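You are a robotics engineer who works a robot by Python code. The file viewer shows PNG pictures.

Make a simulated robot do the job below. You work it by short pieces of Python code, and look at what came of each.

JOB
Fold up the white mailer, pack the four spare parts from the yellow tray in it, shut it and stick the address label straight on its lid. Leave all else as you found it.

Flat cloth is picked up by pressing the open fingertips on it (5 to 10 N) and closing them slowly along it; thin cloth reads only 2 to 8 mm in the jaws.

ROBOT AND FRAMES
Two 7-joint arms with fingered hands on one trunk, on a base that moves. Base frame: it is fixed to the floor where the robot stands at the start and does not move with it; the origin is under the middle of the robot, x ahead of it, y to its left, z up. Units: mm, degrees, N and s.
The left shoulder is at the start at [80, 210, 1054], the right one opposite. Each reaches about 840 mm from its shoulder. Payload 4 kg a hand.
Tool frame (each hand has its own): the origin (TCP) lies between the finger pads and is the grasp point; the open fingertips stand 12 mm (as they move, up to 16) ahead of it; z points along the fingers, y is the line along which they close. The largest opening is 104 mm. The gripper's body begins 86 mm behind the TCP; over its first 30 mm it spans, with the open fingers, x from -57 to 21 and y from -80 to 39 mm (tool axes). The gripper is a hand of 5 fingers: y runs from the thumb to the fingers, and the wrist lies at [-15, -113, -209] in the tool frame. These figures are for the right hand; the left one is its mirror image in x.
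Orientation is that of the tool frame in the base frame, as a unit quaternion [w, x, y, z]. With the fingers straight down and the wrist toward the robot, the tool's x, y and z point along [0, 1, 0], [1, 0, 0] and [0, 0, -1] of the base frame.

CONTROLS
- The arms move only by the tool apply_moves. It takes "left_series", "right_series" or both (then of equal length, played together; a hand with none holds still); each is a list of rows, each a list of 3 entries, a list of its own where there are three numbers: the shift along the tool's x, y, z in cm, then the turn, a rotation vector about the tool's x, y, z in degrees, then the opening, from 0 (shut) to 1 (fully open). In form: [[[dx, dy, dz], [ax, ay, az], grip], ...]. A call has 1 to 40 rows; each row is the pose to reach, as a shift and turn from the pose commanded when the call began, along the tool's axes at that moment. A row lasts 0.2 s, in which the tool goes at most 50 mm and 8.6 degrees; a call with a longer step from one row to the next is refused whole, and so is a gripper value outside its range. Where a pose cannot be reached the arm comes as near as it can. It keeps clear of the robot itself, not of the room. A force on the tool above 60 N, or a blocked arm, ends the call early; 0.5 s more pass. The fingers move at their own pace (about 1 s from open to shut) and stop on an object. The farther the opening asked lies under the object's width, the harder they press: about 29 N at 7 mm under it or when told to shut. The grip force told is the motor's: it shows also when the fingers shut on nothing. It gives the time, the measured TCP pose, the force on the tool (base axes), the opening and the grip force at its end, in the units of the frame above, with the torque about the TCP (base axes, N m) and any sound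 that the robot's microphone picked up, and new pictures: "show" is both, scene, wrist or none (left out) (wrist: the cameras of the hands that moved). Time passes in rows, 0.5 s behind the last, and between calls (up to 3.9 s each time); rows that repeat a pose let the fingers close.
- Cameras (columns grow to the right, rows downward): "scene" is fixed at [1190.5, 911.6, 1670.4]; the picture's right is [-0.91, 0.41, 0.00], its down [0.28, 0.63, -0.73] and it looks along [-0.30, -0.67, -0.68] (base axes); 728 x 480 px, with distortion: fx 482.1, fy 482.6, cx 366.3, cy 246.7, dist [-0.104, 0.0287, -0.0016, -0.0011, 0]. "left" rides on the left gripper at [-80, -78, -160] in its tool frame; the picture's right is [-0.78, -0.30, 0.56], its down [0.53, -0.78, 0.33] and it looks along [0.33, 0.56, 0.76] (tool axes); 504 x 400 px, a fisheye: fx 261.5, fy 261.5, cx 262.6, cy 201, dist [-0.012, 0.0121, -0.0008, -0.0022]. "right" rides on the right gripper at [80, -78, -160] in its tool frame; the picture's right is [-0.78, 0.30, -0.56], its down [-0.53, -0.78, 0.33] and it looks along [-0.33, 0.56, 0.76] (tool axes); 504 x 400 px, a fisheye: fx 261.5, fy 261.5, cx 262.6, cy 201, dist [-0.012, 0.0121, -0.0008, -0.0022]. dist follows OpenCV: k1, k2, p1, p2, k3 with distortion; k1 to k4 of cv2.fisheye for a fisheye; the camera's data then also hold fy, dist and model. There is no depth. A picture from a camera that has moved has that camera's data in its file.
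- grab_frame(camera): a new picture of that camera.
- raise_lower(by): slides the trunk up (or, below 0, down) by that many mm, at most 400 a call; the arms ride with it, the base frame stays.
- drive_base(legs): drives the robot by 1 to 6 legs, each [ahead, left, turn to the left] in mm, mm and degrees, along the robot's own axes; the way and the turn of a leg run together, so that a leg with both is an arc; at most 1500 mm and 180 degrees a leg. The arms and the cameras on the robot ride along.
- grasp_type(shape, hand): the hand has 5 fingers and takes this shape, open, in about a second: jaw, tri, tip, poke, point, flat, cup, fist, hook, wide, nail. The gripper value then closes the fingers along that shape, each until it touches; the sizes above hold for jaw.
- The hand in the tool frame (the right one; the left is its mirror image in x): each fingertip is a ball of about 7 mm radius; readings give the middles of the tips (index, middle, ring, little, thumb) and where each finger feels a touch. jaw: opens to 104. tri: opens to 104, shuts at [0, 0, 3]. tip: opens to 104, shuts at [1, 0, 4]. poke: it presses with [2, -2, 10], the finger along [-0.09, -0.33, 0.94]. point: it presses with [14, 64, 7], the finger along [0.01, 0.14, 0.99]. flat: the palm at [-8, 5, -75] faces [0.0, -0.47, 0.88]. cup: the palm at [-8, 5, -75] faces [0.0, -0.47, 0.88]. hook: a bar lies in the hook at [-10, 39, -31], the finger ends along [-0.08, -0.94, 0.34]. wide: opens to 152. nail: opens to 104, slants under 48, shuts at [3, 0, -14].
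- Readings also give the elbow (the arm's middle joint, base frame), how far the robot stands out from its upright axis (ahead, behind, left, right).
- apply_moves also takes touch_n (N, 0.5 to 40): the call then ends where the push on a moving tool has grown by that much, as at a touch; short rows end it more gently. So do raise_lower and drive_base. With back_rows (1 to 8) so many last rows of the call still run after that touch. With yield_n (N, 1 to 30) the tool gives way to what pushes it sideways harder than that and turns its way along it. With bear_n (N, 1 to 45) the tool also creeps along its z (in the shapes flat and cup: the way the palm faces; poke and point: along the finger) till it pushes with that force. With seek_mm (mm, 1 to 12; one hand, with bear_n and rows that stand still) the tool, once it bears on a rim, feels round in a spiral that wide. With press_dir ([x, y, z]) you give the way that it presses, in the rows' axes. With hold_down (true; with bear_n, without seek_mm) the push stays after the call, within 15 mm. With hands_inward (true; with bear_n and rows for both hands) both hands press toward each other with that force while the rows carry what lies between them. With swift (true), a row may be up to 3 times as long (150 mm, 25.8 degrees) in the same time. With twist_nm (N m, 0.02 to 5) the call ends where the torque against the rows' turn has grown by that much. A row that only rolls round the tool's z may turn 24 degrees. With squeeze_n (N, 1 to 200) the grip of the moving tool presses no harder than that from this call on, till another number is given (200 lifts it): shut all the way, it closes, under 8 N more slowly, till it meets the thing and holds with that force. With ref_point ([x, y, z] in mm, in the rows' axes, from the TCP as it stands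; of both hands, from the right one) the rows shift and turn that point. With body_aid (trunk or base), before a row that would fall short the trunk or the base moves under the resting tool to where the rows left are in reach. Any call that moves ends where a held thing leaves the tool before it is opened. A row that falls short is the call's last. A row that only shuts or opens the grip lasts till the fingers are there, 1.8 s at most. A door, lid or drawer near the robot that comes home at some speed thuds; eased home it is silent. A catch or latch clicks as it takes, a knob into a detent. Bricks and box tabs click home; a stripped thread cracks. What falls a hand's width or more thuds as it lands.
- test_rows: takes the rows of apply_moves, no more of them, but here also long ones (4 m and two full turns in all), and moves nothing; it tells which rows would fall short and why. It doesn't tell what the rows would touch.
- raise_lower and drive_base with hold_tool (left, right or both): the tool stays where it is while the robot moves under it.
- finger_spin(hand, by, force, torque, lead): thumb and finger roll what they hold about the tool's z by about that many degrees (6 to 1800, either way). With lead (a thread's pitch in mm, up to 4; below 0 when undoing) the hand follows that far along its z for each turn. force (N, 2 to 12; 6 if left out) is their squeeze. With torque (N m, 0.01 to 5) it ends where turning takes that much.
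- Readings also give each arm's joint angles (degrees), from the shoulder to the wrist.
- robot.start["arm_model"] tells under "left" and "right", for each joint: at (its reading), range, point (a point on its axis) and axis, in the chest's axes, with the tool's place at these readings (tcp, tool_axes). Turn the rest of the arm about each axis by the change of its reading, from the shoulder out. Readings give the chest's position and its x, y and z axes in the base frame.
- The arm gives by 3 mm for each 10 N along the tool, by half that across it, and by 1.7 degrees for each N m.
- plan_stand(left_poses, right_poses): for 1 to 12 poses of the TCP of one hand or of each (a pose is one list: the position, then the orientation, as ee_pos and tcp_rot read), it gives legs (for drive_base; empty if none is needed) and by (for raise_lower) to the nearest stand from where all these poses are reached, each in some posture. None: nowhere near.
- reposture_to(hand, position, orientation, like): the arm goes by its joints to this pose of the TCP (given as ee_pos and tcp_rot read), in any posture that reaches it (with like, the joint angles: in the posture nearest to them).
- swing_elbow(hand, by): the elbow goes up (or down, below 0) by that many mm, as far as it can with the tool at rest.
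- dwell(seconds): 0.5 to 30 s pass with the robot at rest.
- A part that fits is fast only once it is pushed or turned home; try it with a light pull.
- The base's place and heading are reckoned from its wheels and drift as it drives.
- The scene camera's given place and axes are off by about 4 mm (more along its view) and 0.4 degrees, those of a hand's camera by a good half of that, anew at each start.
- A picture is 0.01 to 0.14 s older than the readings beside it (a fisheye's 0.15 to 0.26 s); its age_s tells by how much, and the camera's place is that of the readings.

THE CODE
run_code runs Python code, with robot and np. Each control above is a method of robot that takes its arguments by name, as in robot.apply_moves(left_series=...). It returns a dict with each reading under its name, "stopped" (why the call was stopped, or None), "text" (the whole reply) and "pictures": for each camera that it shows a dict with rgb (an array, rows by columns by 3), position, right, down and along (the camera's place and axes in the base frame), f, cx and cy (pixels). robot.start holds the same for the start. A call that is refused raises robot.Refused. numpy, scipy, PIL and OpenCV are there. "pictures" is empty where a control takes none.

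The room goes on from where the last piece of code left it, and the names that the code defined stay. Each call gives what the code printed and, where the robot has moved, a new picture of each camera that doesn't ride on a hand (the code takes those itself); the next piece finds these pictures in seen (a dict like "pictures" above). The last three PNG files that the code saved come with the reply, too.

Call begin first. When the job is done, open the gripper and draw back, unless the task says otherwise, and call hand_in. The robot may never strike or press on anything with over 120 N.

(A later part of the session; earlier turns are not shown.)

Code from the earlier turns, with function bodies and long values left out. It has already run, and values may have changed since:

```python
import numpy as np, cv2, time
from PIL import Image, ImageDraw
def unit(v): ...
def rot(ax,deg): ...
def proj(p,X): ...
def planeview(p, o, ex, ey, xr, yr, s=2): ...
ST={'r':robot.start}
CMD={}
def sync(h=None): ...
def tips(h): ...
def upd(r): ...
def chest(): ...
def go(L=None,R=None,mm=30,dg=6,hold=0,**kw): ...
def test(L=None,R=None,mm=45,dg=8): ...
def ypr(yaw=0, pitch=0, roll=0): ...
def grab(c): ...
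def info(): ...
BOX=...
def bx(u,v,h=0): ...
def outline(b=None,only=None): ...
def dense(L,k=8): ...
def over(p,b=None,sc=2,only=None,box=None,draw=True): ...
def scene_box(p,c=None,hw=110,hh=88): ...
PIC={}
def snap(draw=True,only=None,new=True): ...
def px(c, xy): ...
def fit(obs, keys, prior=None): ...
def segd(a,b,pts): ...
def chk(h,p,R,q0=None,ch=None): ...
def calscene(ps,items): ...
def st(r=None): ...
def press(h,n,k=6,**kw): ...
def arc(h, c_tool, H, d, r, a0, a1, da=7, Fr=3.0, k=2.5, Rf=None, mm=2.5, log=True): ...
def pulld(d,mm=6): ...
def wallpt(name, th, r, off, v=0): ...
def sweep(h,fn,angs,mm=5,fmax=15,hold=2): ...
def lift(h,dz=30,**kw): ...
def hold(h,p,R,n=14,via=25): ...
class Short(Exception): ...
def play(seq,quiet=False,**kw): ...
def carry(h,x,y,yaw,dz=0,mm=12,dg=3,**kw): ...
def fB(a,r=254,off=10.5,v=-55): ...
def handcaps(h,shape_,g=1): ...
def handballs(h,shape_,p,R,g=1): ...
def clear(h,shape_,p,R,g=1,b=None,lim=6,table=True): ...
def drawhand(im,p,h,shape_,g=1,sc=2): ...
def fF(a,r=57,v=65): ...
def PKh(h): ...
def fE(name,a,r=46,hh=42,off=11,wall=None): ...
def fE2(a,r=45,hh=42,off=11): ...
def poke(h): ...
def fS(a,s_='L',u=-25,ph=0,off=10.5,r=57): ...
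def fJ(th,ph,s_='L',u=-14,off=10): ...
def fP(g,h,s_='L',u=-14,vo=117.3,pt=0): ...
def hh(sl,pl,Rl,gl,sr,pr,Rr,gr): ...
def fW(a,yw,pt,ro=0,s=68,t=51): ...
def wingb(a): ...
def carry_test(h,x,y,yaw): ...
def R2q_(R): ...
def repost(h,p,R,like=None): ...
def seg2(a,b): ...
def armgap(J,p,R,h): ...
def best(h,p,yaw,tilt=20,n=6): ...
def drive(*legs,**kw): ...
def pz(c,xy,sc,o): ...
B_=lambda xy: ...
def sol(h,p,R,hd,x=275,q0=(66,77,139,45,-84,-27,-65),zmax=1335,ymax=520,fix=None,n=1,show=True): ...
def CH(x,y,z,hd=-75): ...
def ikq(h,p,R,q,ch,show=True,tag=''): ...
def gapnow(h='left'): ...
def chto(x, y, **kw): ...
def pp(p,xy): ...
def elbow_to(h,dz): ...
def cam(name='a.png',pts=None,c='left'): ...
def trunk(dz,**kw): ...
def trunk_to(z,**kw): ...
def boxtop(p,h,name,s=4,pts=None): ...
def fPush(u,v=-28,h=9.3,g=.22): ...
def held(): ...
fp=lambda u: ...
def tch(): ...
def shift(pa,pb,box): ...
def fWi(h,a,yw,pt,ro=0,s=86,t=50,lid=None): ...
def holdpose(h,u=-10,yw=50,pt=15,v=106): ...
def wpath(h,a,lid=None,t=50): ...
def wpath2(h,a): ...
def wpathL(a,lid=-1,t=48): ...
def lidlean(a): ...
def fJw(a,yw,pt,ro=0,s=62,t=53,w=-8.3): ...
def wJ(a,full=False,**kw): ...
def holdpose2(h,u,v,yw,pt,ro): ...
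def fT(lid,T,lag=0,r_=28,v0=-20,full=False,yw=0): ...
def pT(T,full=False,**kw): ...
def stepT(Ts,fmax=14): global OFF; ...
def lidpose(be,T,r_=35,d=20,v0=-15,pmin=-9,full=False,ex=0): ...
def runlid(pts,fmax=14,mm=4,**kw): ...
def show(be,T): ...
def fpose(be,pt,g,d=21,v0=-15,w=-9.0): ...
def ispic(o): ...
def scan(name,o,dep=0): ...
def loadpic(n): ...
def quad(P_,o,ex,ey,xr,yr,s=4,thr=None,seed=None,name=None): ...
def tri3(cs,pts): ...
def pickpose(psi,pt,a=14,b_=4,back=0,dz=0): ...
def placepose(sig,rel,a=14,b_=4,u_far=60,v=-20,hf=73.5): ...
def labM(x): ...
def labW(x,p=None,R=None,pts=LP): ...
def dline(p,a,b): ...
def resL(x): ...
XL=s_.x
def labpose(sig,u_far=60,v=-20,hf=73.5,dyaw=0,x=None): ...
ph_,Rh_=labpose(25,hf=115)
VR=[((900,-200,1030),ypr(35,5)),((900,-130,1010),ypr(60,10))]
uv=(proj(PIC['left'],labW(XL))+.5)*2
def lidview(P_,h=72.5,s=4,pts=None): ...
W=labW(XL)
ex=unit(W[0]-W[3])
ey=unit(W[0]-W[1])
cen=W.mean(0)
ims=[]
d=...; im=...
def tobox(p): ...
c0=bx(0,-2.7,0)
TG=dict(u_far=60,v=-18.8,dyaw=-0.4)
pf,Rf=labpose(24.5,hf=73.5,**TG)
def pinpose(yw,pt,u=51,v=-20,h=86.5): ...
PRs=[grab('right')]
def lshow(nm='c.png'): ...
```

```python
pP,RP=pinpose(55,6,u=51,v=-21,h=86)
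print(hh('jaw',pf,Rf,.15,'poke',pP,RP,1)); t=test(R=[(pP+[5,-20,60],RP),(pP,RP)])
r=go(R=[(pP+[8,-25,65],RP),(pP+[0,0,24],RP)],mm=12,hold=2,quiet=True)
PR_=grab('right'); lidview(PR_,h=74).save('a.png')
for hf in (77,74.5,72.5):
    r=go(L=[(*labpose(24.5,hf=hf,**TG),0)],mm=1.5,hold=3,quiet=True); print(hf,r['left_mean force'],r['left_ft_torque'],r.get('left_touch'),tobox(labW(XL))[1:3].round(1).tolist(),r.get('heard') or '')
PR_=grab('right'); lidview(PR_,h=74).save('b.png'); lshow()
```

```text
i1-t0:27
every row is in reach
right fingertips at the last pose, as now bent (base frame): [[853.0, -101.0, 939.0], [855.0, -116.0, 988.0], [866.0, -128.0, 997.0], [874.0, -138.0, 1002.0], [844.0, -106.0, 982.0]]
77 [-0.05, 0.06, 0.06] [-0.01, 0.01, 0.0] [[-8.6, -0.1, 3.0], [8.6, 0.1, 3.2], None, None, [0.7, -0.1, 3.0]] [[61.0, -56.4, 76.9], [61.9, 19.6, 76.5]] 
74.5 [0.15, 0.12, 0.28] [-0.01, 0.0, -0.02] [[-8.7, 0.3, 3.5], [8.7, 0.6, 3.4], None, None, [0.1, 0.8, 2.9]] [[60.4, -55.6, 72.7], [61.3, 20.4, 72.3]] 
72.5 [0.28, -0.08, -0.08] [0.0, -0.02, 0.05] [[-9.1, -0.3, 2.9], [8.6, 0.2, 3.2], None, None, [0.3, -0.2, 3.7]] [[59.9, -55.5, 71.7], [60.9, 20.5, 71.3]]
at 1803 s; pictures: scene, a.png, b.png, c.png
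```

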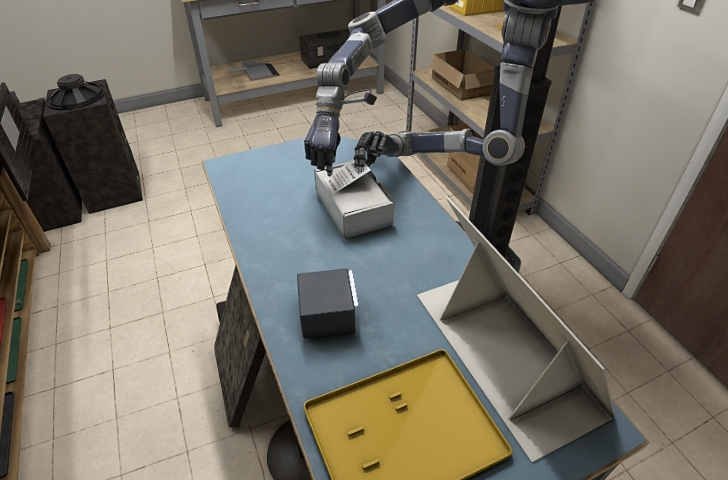

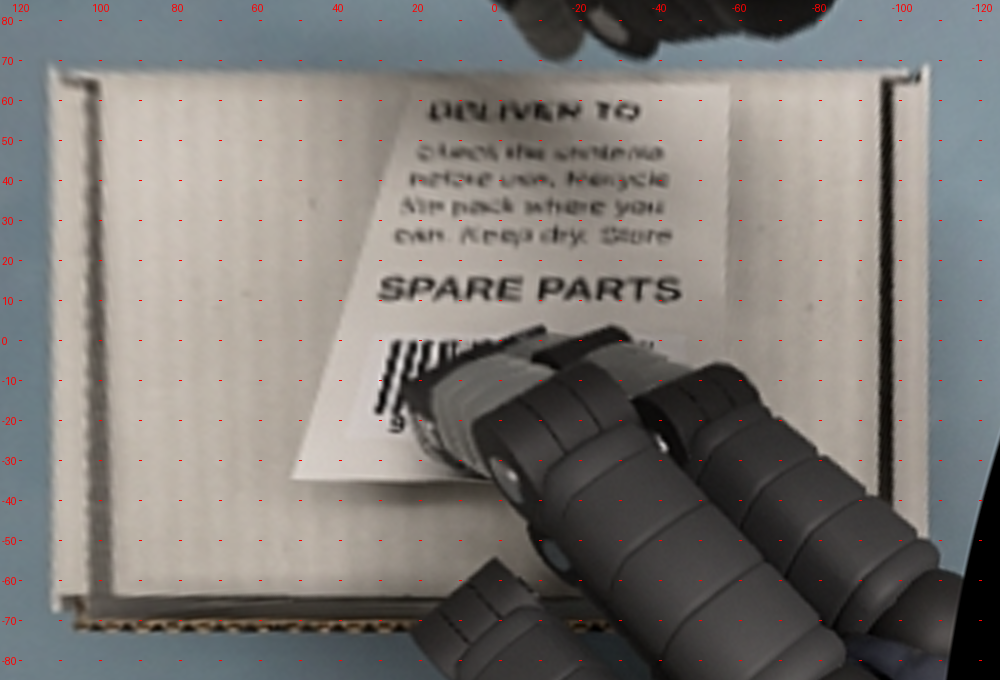

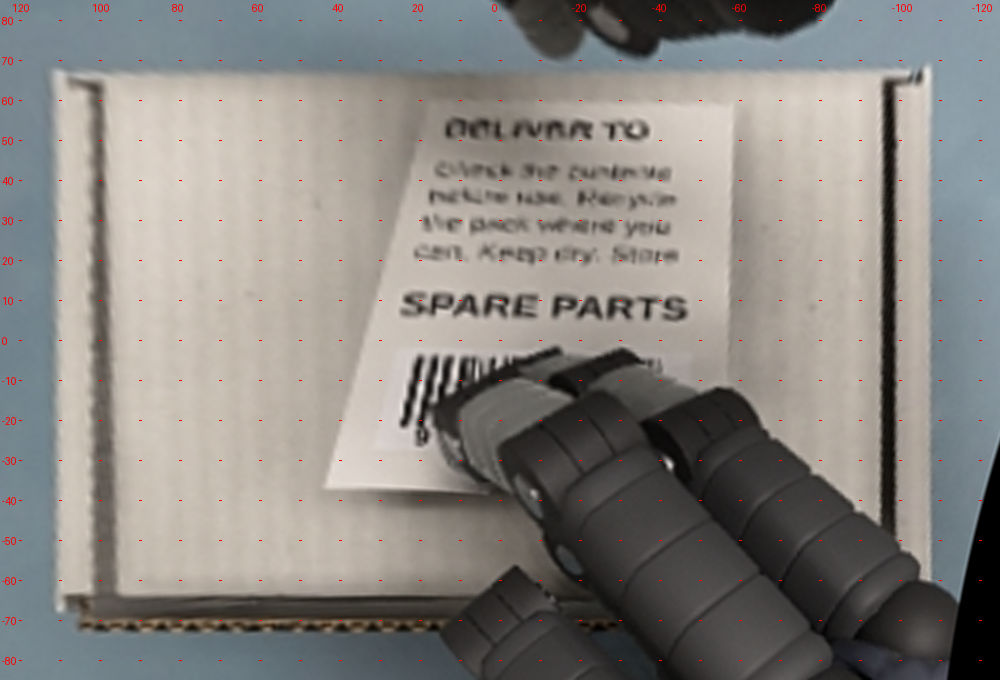

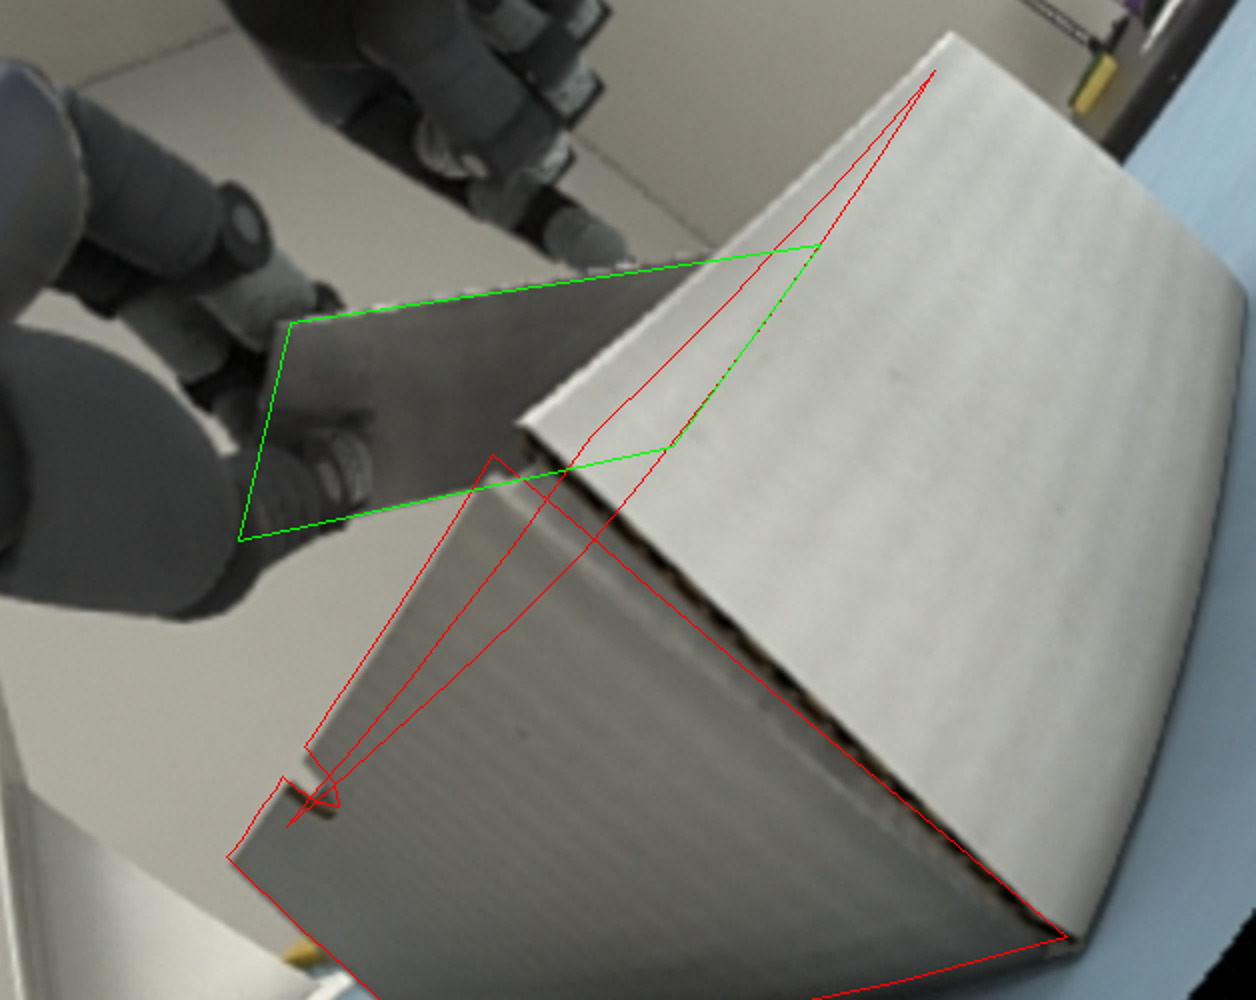

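```python
r=go(R=[(pP+[0,0,6],RP)],mm=4,hold=1,quiet=True)
r=go(R=[(pP+[0,0,-6],RP)],mm=1.2,touch_n=1.2); print(tobox(tips('right')[0]).round(1))
r=press('right',3,k=8,press_dir=list(RP.T@[0,0,-1])); print(tobox(tips('right')[0]).round(1),r['left_gripper_force'],r.get('left_touch'),r.get('left_mean force'))
PR_=grab('right'); lidview(PR_,h=74).save('b.png'); lshow()
```

```text
t=1806.0 STOP: stopped in row 8 (right hand): the force on the tool changed by as much as was asked; the commanded pose now l
R p=[854.3, -104.0, 940.1] F=[0.3, -0.2, 0.2] open=0.0 gf=0.0
  left_touch: [[-9.8, 0.4, 2.9], [8.9, -0.2, 3.4], None, None, [-0.3, -0.2, 3.5]]
[ 53.1 -23.6  84.6]
t=1807.9 R p=[853.7, -103.6, 939.6] F=[0.6, 0.13, 2.56]m open=0.0 gf=0.1
  left_touch: [[-9.3, -0.6, 2.9], [9.1, 0.0, 3.0], None, None, [-1.0, -0.3, 2.2]]
  right_still pressing with: 3
  right_touch: [[5.3, 4.1, 11.9], None, None, None, None]
[ 52.5 -23.2  84.1] 6.6 [[-9.3, -0.6, 2.9], [9.1, 0.0, 3.0], None, None, [-1.0, -0.3, 2.2]] [-0.1, -0.18, -0.02]
at 1808 s; pictures: scene, b.png, c.png
```

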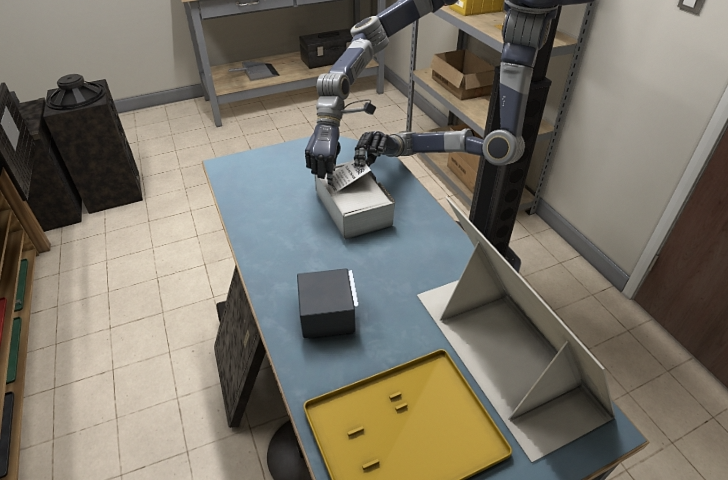

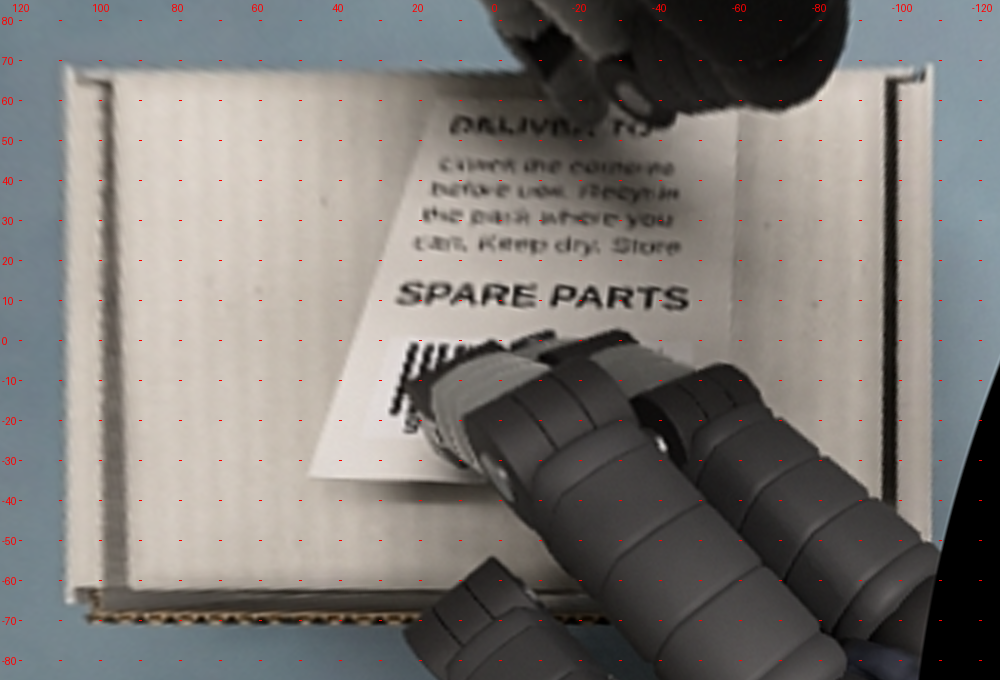

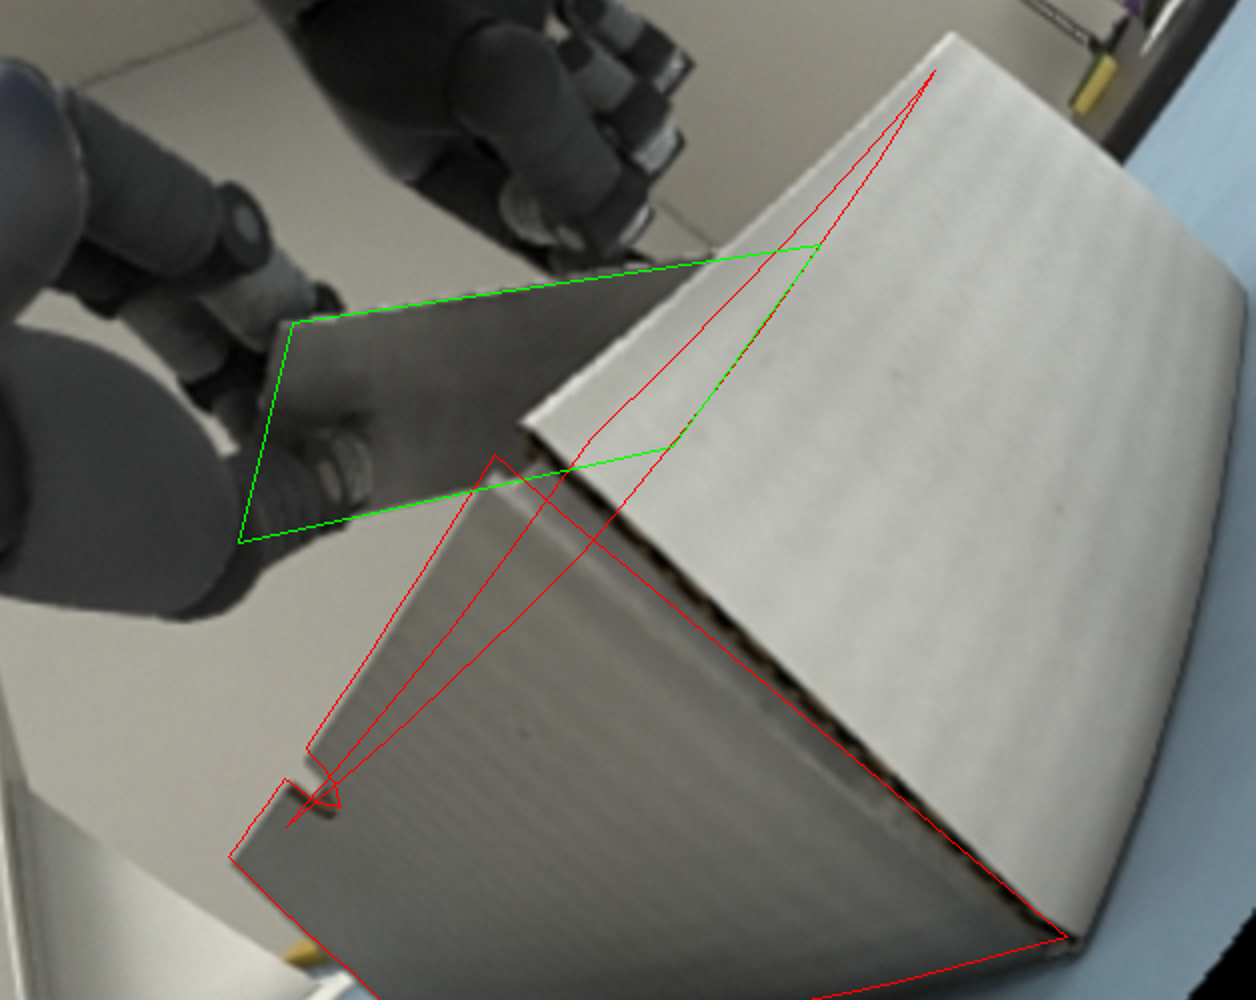

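```python
du=unit(bx(1,0)-bx(0,0)); p,R=CMD['left'][:2]
for d_,dz in ((0,0),(10,0),(20,-1),(30,0),(45,5)): print(d_,clear('left','jaw',p-du*d_+[0,0,dz],R,.1,None,lim=14))
r=go(L=[(p,R,.09)],hold=5,quiet=True); print(r['left_opening'],r.get('left_touch'),r.get('right_mean force'),tobox(tips('right')[0]).round(1))
for d_,dz in ((7,0),(14,-1),(20,-1)):
    r=go(L=[(p-du*d_+[0,0,dz],R,.09)],mm=1.2,hold=4,quiet=True); print(d_,r['left_mean force'],r.get('left_touch'),r.get('right_mean force'),tobox(tips('right')[0]).round(1),r.get('heard') or '')
PR_=grab('right'); lidview(PR_,h=73).save('b.png'); lshow()
```

```text
0 t0-F:6 t1-F:12
10 t0-F:13
20 
30 
45 
6.5 None [1.28, 0.59, 2.6] [ 50.9 -23.2  83.4]
7 [-0.42, -0.11, -0.11] None [0.24, -0.43, 1.97] [ 53.8 -20.8  80.3] 
14 [0.21, 0.05, -0.3] None [0.31, -0.04, 2.4] [ 52.5 -21.4  80.6] 
20 [0.11, 0.1, -0.1] None [0.35, -0.2, 2.67] [ 53.4 -20.7  80.6]
at 1817 s; pictures: scene, b.png, c.png
```

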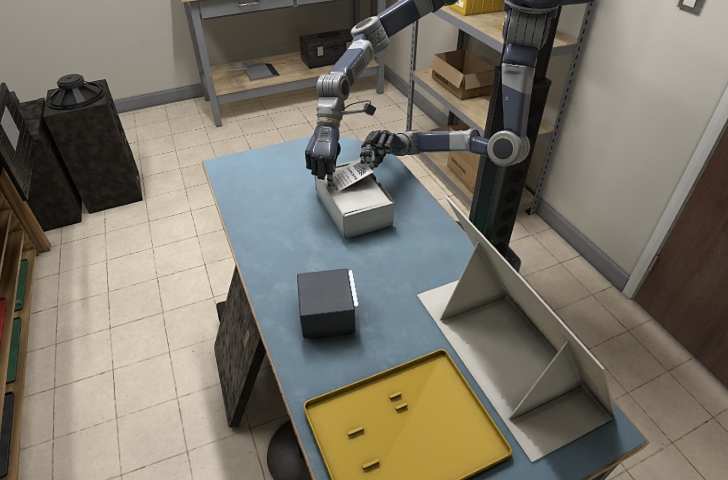

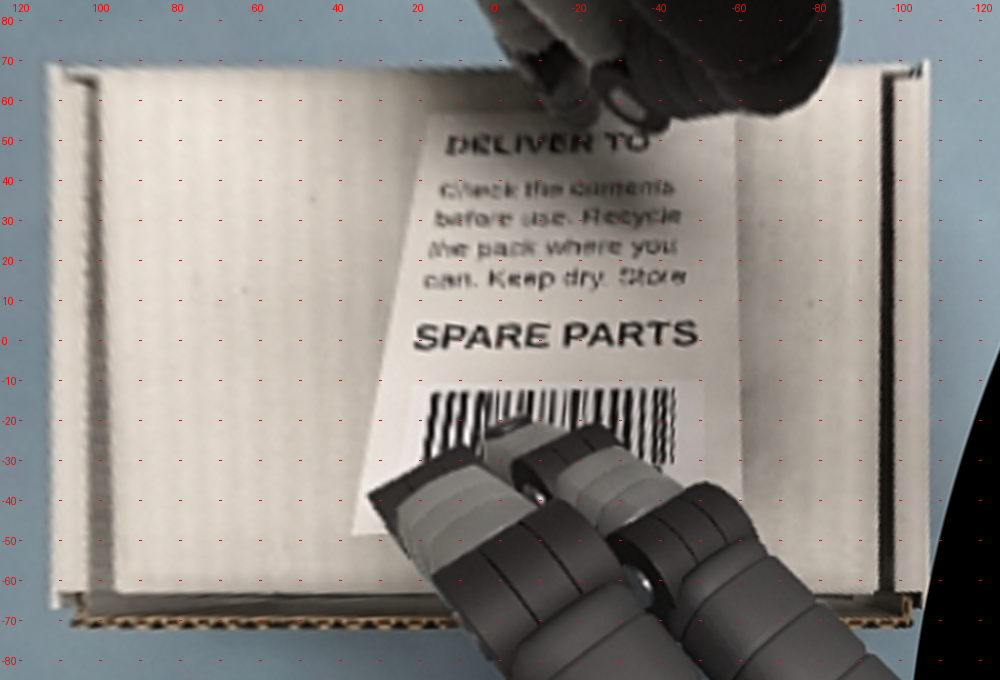

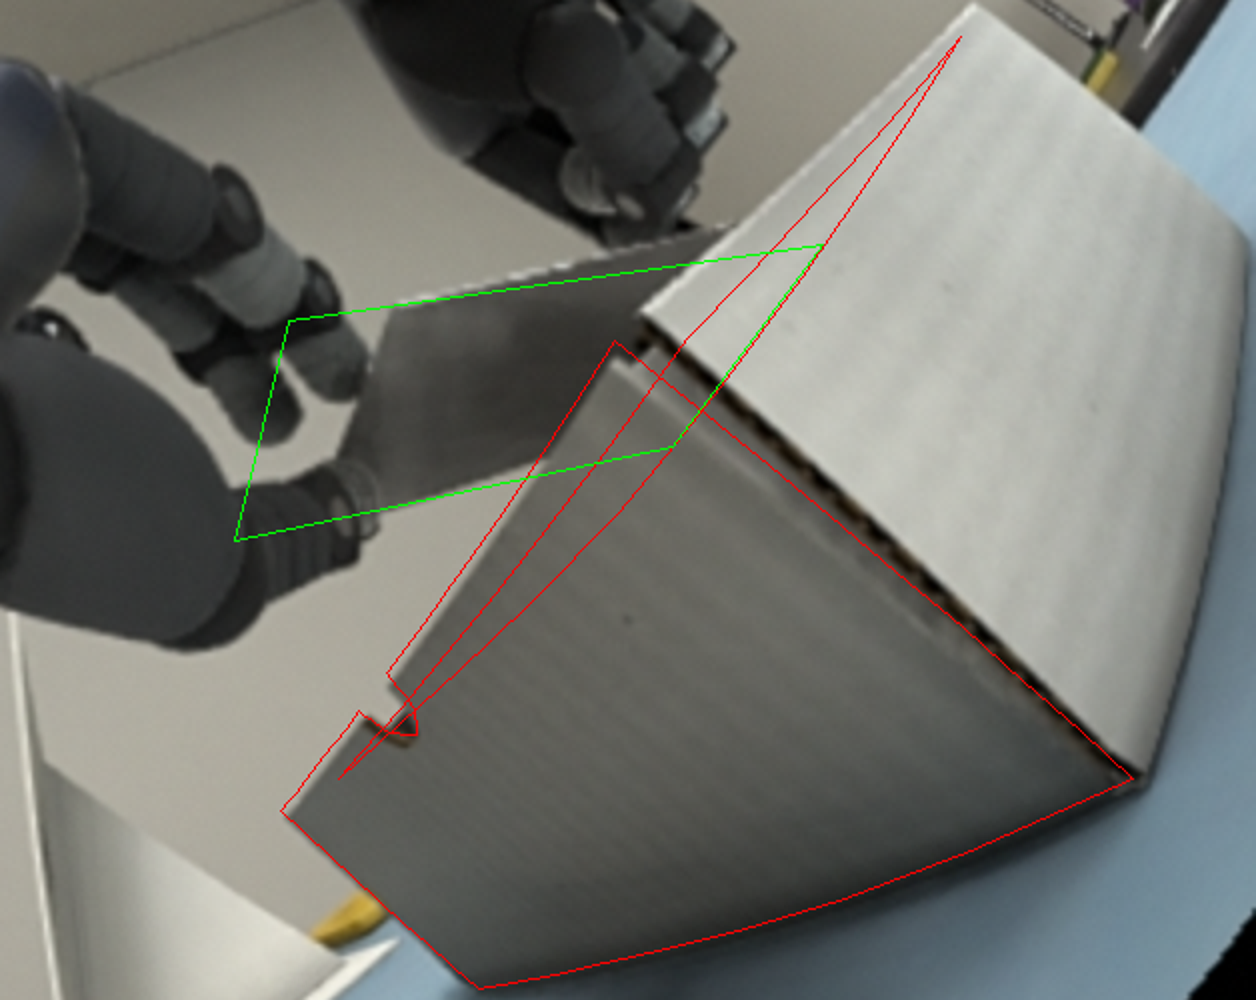

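```python
for d_,dz in ((24,-4),(28,-7),(33,-8),(42,-4)):
    print('  gap',clear('left','jaw',p-du*d_+[0,0,dz],R,.1,None,lim=14))
    r=go(L=[(p-du*d_+[0,0,dz],R,.09)],mm=1.2,hold=3,quiet=True); print(d_,r['left_mean force'],r.get('left_touch'),r.get('right_mean force'),tobox(tips('right')[0]).round(1),r.get('heard') or '')
r=go(L=[(p-du*75+[0,0,10],R,.09)],mm=6,hold=3,quiet=True); print(r.get('right_mean force'),tobox(tips('right')[0]).round(1))
PR_=grab('right'); lidview(PR_,h=72.5).save('b.png'); over(PR_,draw=False).save('a.png'); lshow()
```

```text
gap 
24 [-0.12, -0.25, 0.15] None [0.47, -0.3, 2.53] [ 53.4 -20.7  80.6] 
  gap wrist2-table:12 t1-F:13
28 [0.23, -0.22, 0.37] None [0.04, -0.15, 2.87] [ 53.3 -20.5  80.9] 
  gap wrist2-table:14
33 [0.04, -0.04, 0.16] None [-0.25, -0.56, 3.07] [ 53.2 -20.6  80.9] 
  gap 
42 [0.29, -0.04, 0.01] None [-0.48, -0.49, 2.92] [ 53.2 -20.6  80.9] 
[0.15, -0.49, 3.26] [ 53.2 -20.6  80.9]
at 1827 s; pictures: scene, b.png, a.png, c.png
```

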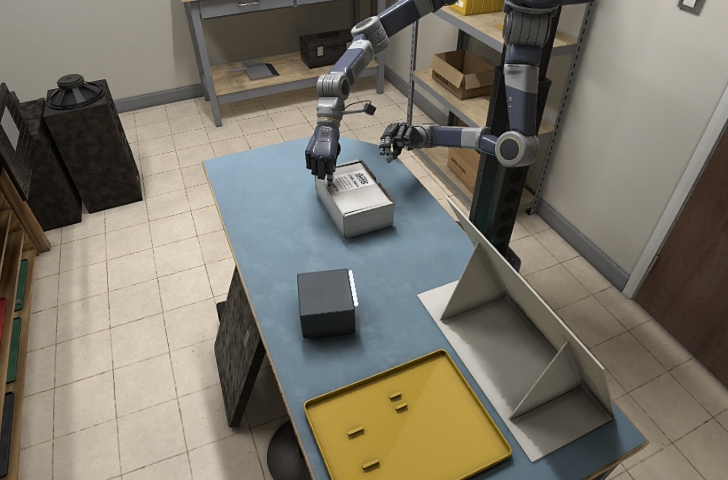

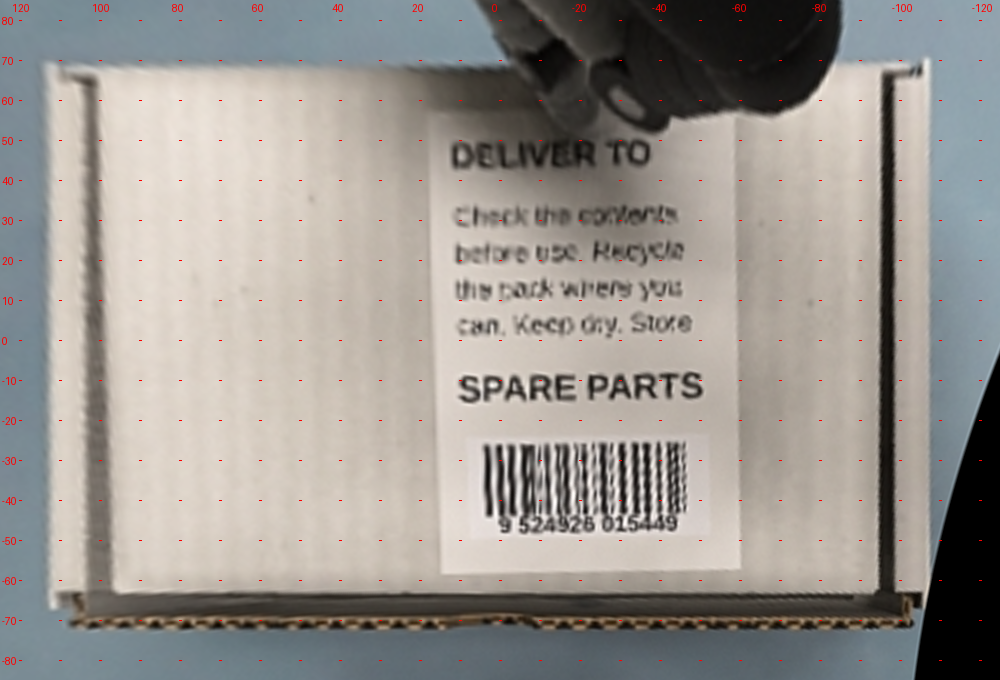

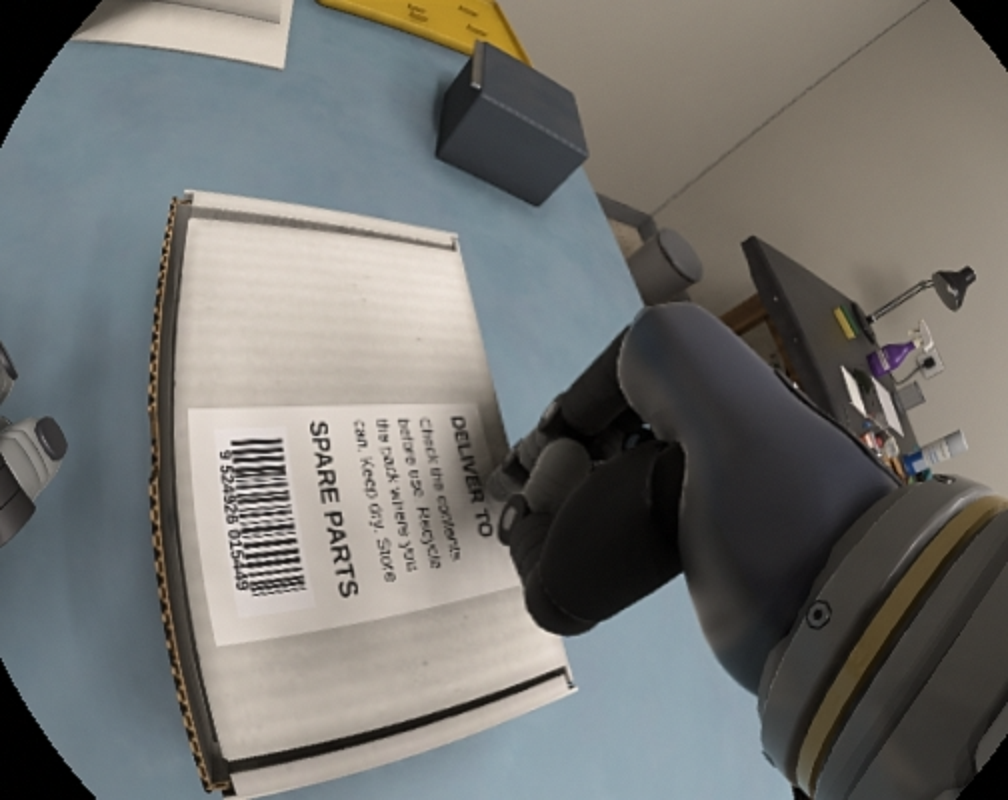

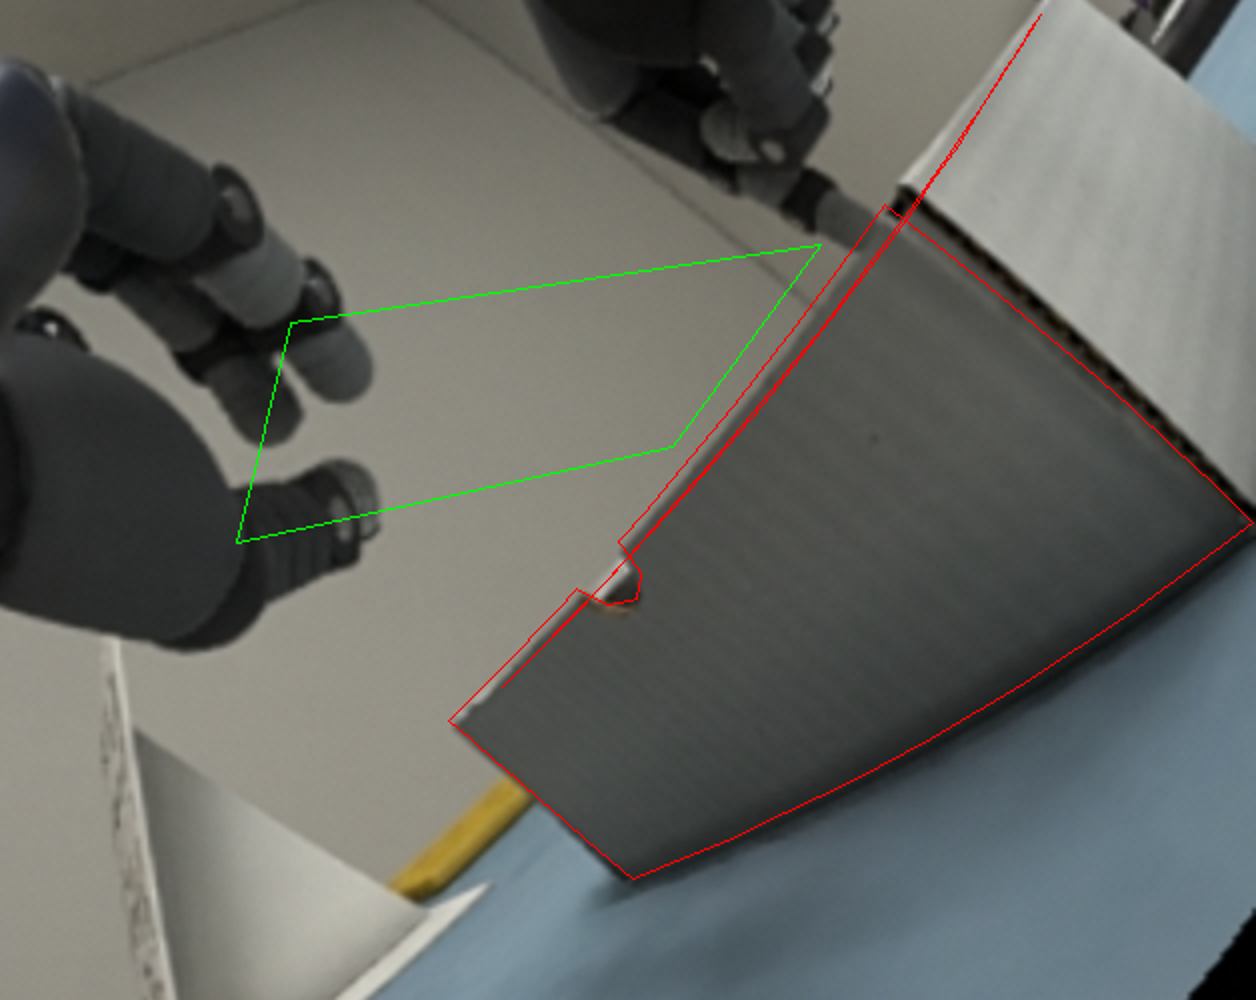

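```python
r=press('right',9,k=10,press_dir=list(RP.T@[0,0,-1]))
p,R=CMD['left'][:2]
Ls=[(p+[-5,40,30],R,.3),((690,70,1030),ypr(25,55),.6),((700,90,1060),ypr(0,30),1)]
t=test(L=Ls)
if 'every row is in reach' in t: r=go(L=Ls,mm=15,dg=4,hold=1); gapnow('left')
print(tobox(tips('right')[0]).round(1))
```

```text
t=1829.4 R p=[854.1, -102.7, 937.2] F=[-0.13, -0.88, 8.16]m open=0.0 gf=0.1
  right_still pressing with: 9
  right_touch: [[3.9, 6.3, 10.2], None, None, None, None]
every row is in reach
left fingertips at the last pose, as now bent (base frame): [[711.0, 81.0, 1063.0], [711.0, 99.0, 1063.0], [664.0, 115.0, 1105.0], [660.0, 126.0, 1110.0], [690.0, 90.0, 1052.0]]
t=1834.7 L p=[699.0, 90.4, 1060.3] F=[0.2, -0.1, 0.1] open=97.7 gf=0.1
  right_still pressing with: 9
  right_touch: [[4.4, 7.2, 11.2], None, None, None, None]
left TCP [ 699.    90.4 1060.3] q [ 100.  102. -121.  122.  -26.  -23.  121.] elbow [ 265.  222. 1344.] gap 224 chest [ 232. -271. 1274.]
[ 53.2 -20.2  80.3]
at 1835 s; pictures: scene
```

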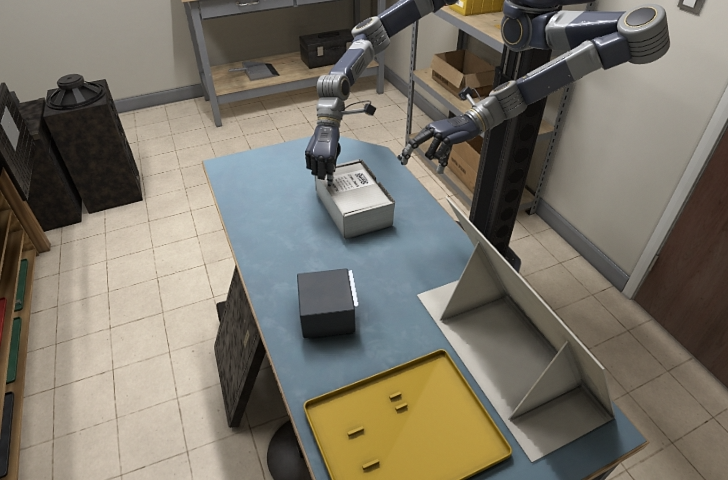

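```python
def dab(u,v,n=9):
    sync('right'); p0_=CMD['right'][0]
    surf=70.8+(u+35)/88*2.4
    p,R=pinpose(45,8,u=u,v=v,h=surf+7)
    go(R=[(p0_+[0,0,12],),(p+[0,0,11],R),(p+[0,0,2],R)],mm=10,hold=1,quiet=True)
    r=play({'right':[list(CMD['right'])]*9},bear_n=n,press_dir=list(R.T@[0,0,-1]),quiet=True)
    print((u,v),r['right_mean force'],r['right_contact_force'],tobox(tips('right')[0]).round(1),r.get('heard') or '',r['stopped'] or '')
    return r
for u,v in [(0,-22),(-45,-22)]: r=dab(u,v)
sync('right'); r=go(R=[(CMD['right'][0]+[0,0,15],)],mm=6,hold=2,quiet=True)
PR_=grab('right'); lidview(PR_,h=72.5).save('b.png')
```

```text
(0, -22) [-0.33, -1.61, 8.93] [-1.2, -3.4, 8.3] [ -3.5 -24.6  77.9]  
(-45, -22) [0.36, -0.6, 8.17] [0.6, -1.3, 7.6] [-44.7 -26.4  74.6]
at 1846 s; pictures: scene, b.png
```

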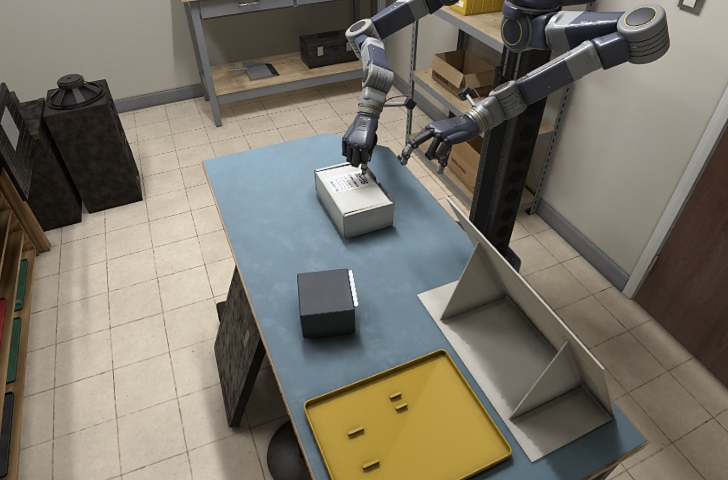

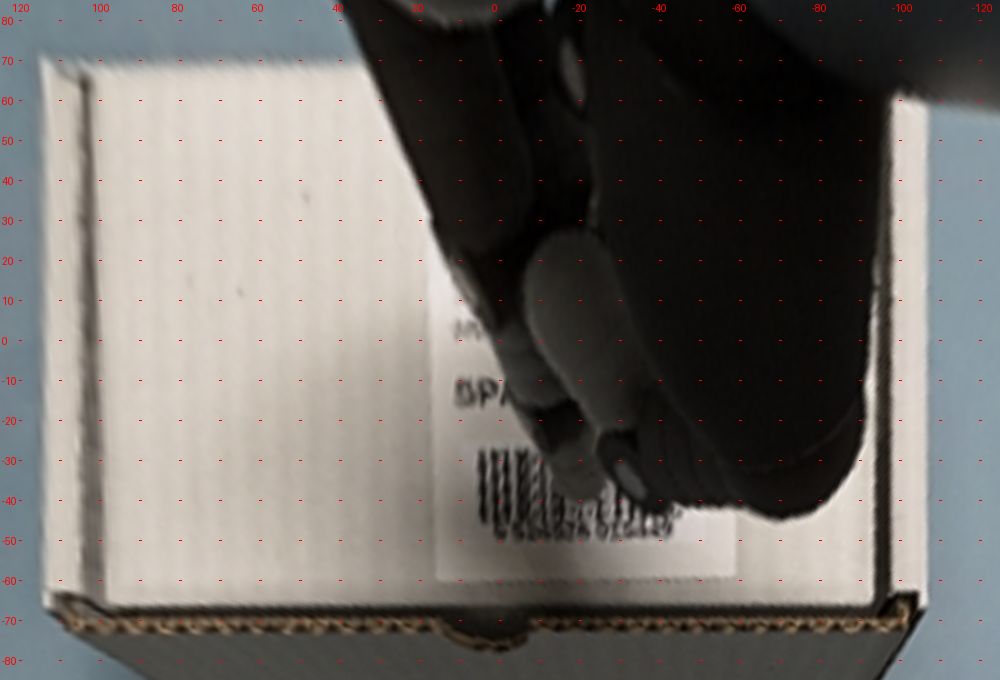

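```python
for u,v in [(-45,4),(-15,4),(15,4),(45,4),(25,-22),(45,-47),(15,-47),(-15,-47),(-45,-47),(-22,-22)]: r=dab(u,v,8)
sync('right'); r=go(R=[(CMD['right'][0]+[0,0,20],)],mm=5,hold=1,quiet=True)
r=go(R=[((880,-190,1030),ypr(35,8))],mm=15,hold=3,quiet=True)
PR_=grab('right'); lidview(PR_,h=71.5).save('b.png'); over(PR_,draw=False).save('a.png')
```

```text
(-45, 4) [0.55, 0.09, 6.82] [0.9, 0.2, 8.0] [-43.7   2.   76.5]  
(-15, 4) [0.37, -1.95, 7.71] [-0.3, -2.7, 7.8] [-16.6   1.6  77.4]  
(15, 4) [0.6, -0.27, 7.06] [0.0, 0.2, 8.1] [16.5  2.7 79.4]  
(45, 4) [-0.82, -0.26, 7.78] [-2.2, -0.8, 9.1] [44.6  4.1 78.3]  
(25, -22) [-0.01, -0.72, 7.46] [-1.1, -1.4, 8.2] [ 24.8 -24.2  79.8]  
(45, -47) [-0.25, -0.04, 7.86] [-0.7, 0.1, 8.2] [ 42.2 -48.7  80.1]  
(15, -47) [1.5, -0.31, 7.45] [0.8, -0.7, 8.4] [ 14.4 -52.1  77.4]  
(-15, -47) [-0.84, -0.06, 7.43] [-1.6, -0.4, 9.1] [-16.5 -48.3  77.3]  
(-45, -47) [-0.53, -1.14, 6.91] [-0.9, -1.8, 8.8] [-45.8 -50.3  75.9]  
(-22, -22) [0.79, -0.04, 7.41] [1.1, 1.8, 6.7] [-29.8 -25.3  77.2]
at 1892 s; pictures: scene, b.png, a.png
```

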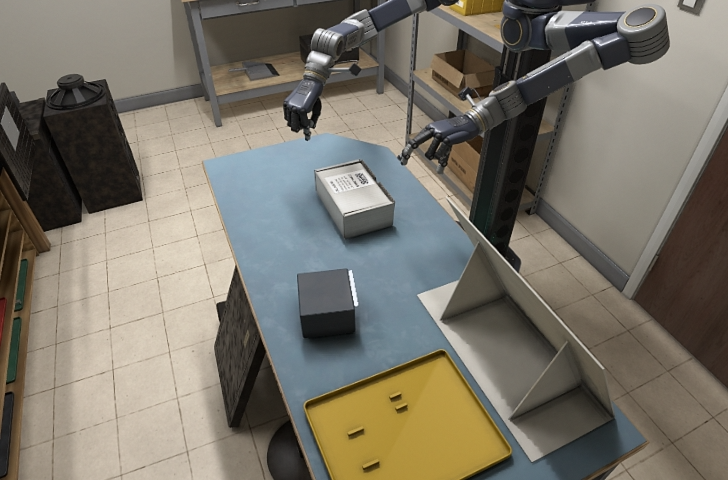

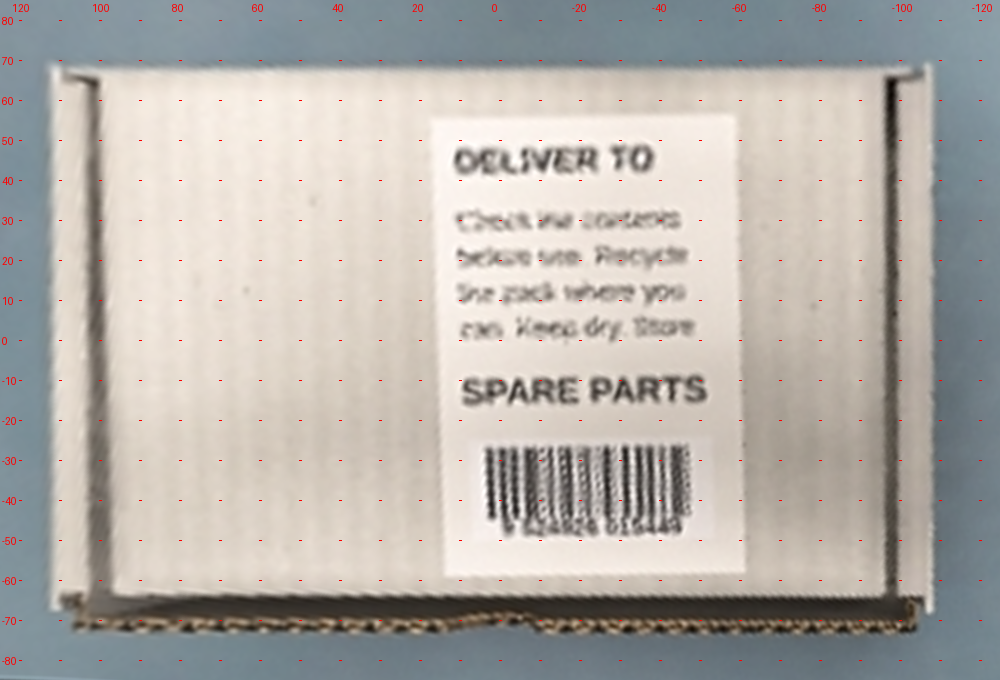

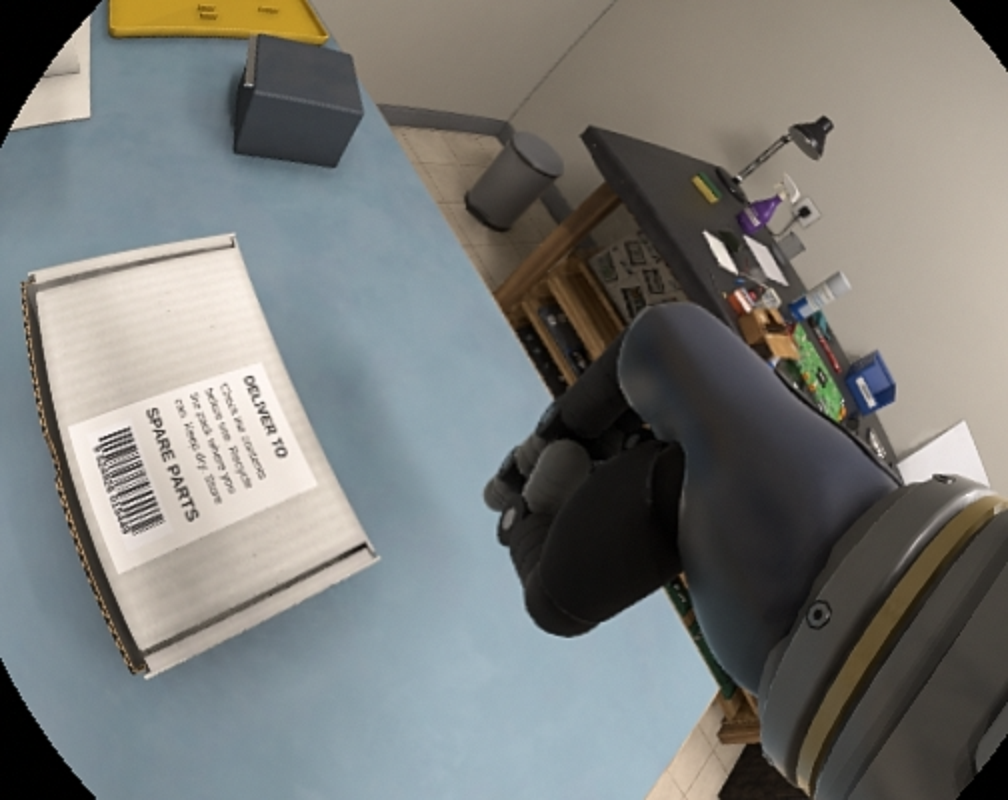

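```python
B_before=np.array(lidview(PR_,h=71.5).convert('L')).astype(np.float32)
p,R=pinpose(45,8,u=8,v=-22,h=110); go(R=[(p,R)],mm=15,quiet=True)
r=dab(8,-22,15); r=upd(robot.dwell(seconds=1.5)); print(r['right_mean force'])
r=dab(8,-30,5)
sync('right'); p,R,g=CMD['right']; dv=unit(bx(0,1)-bx(0,0))
seq=[[p+dv*k,R,g] for k in np.arange(1,13)]
r=play({'right':seq},bear_n=5,press_dir=list(R.T@[0,0,-1]),quiet=True); print('rub',r['right_contact_force'],tobox(tips('right')[0]).round(1),r['stopped'] or '')
sync('right'); r=go(R=[(CMD['right'][0]+[0,0,20],)],mm=5,hold=1,quiet=True)
r=go(R=[((880,-190,1030),ypr(35,8))],mm=15,hold=3,quiet=True)
PR_=grab('right'); lidview(PR_,h=71.5).save('b.png')
```

```text
(8, -22) [-0.75, -2.15, 12.66] [-1.1, -3.5, 15.6] [  4.4 -23.8  79.8]  
[-2.79, -3.59, 16.23]
(8, -30) [1.0, 0.77, 5.74] [-0.3, -1.0, 4.6] [  5.3 -32.3  79.2]  
rub [1.3, -0.3, 4.6] [ 10.9 -19.2  79.2]
at 1913 s; pictures: scene, b.png
```

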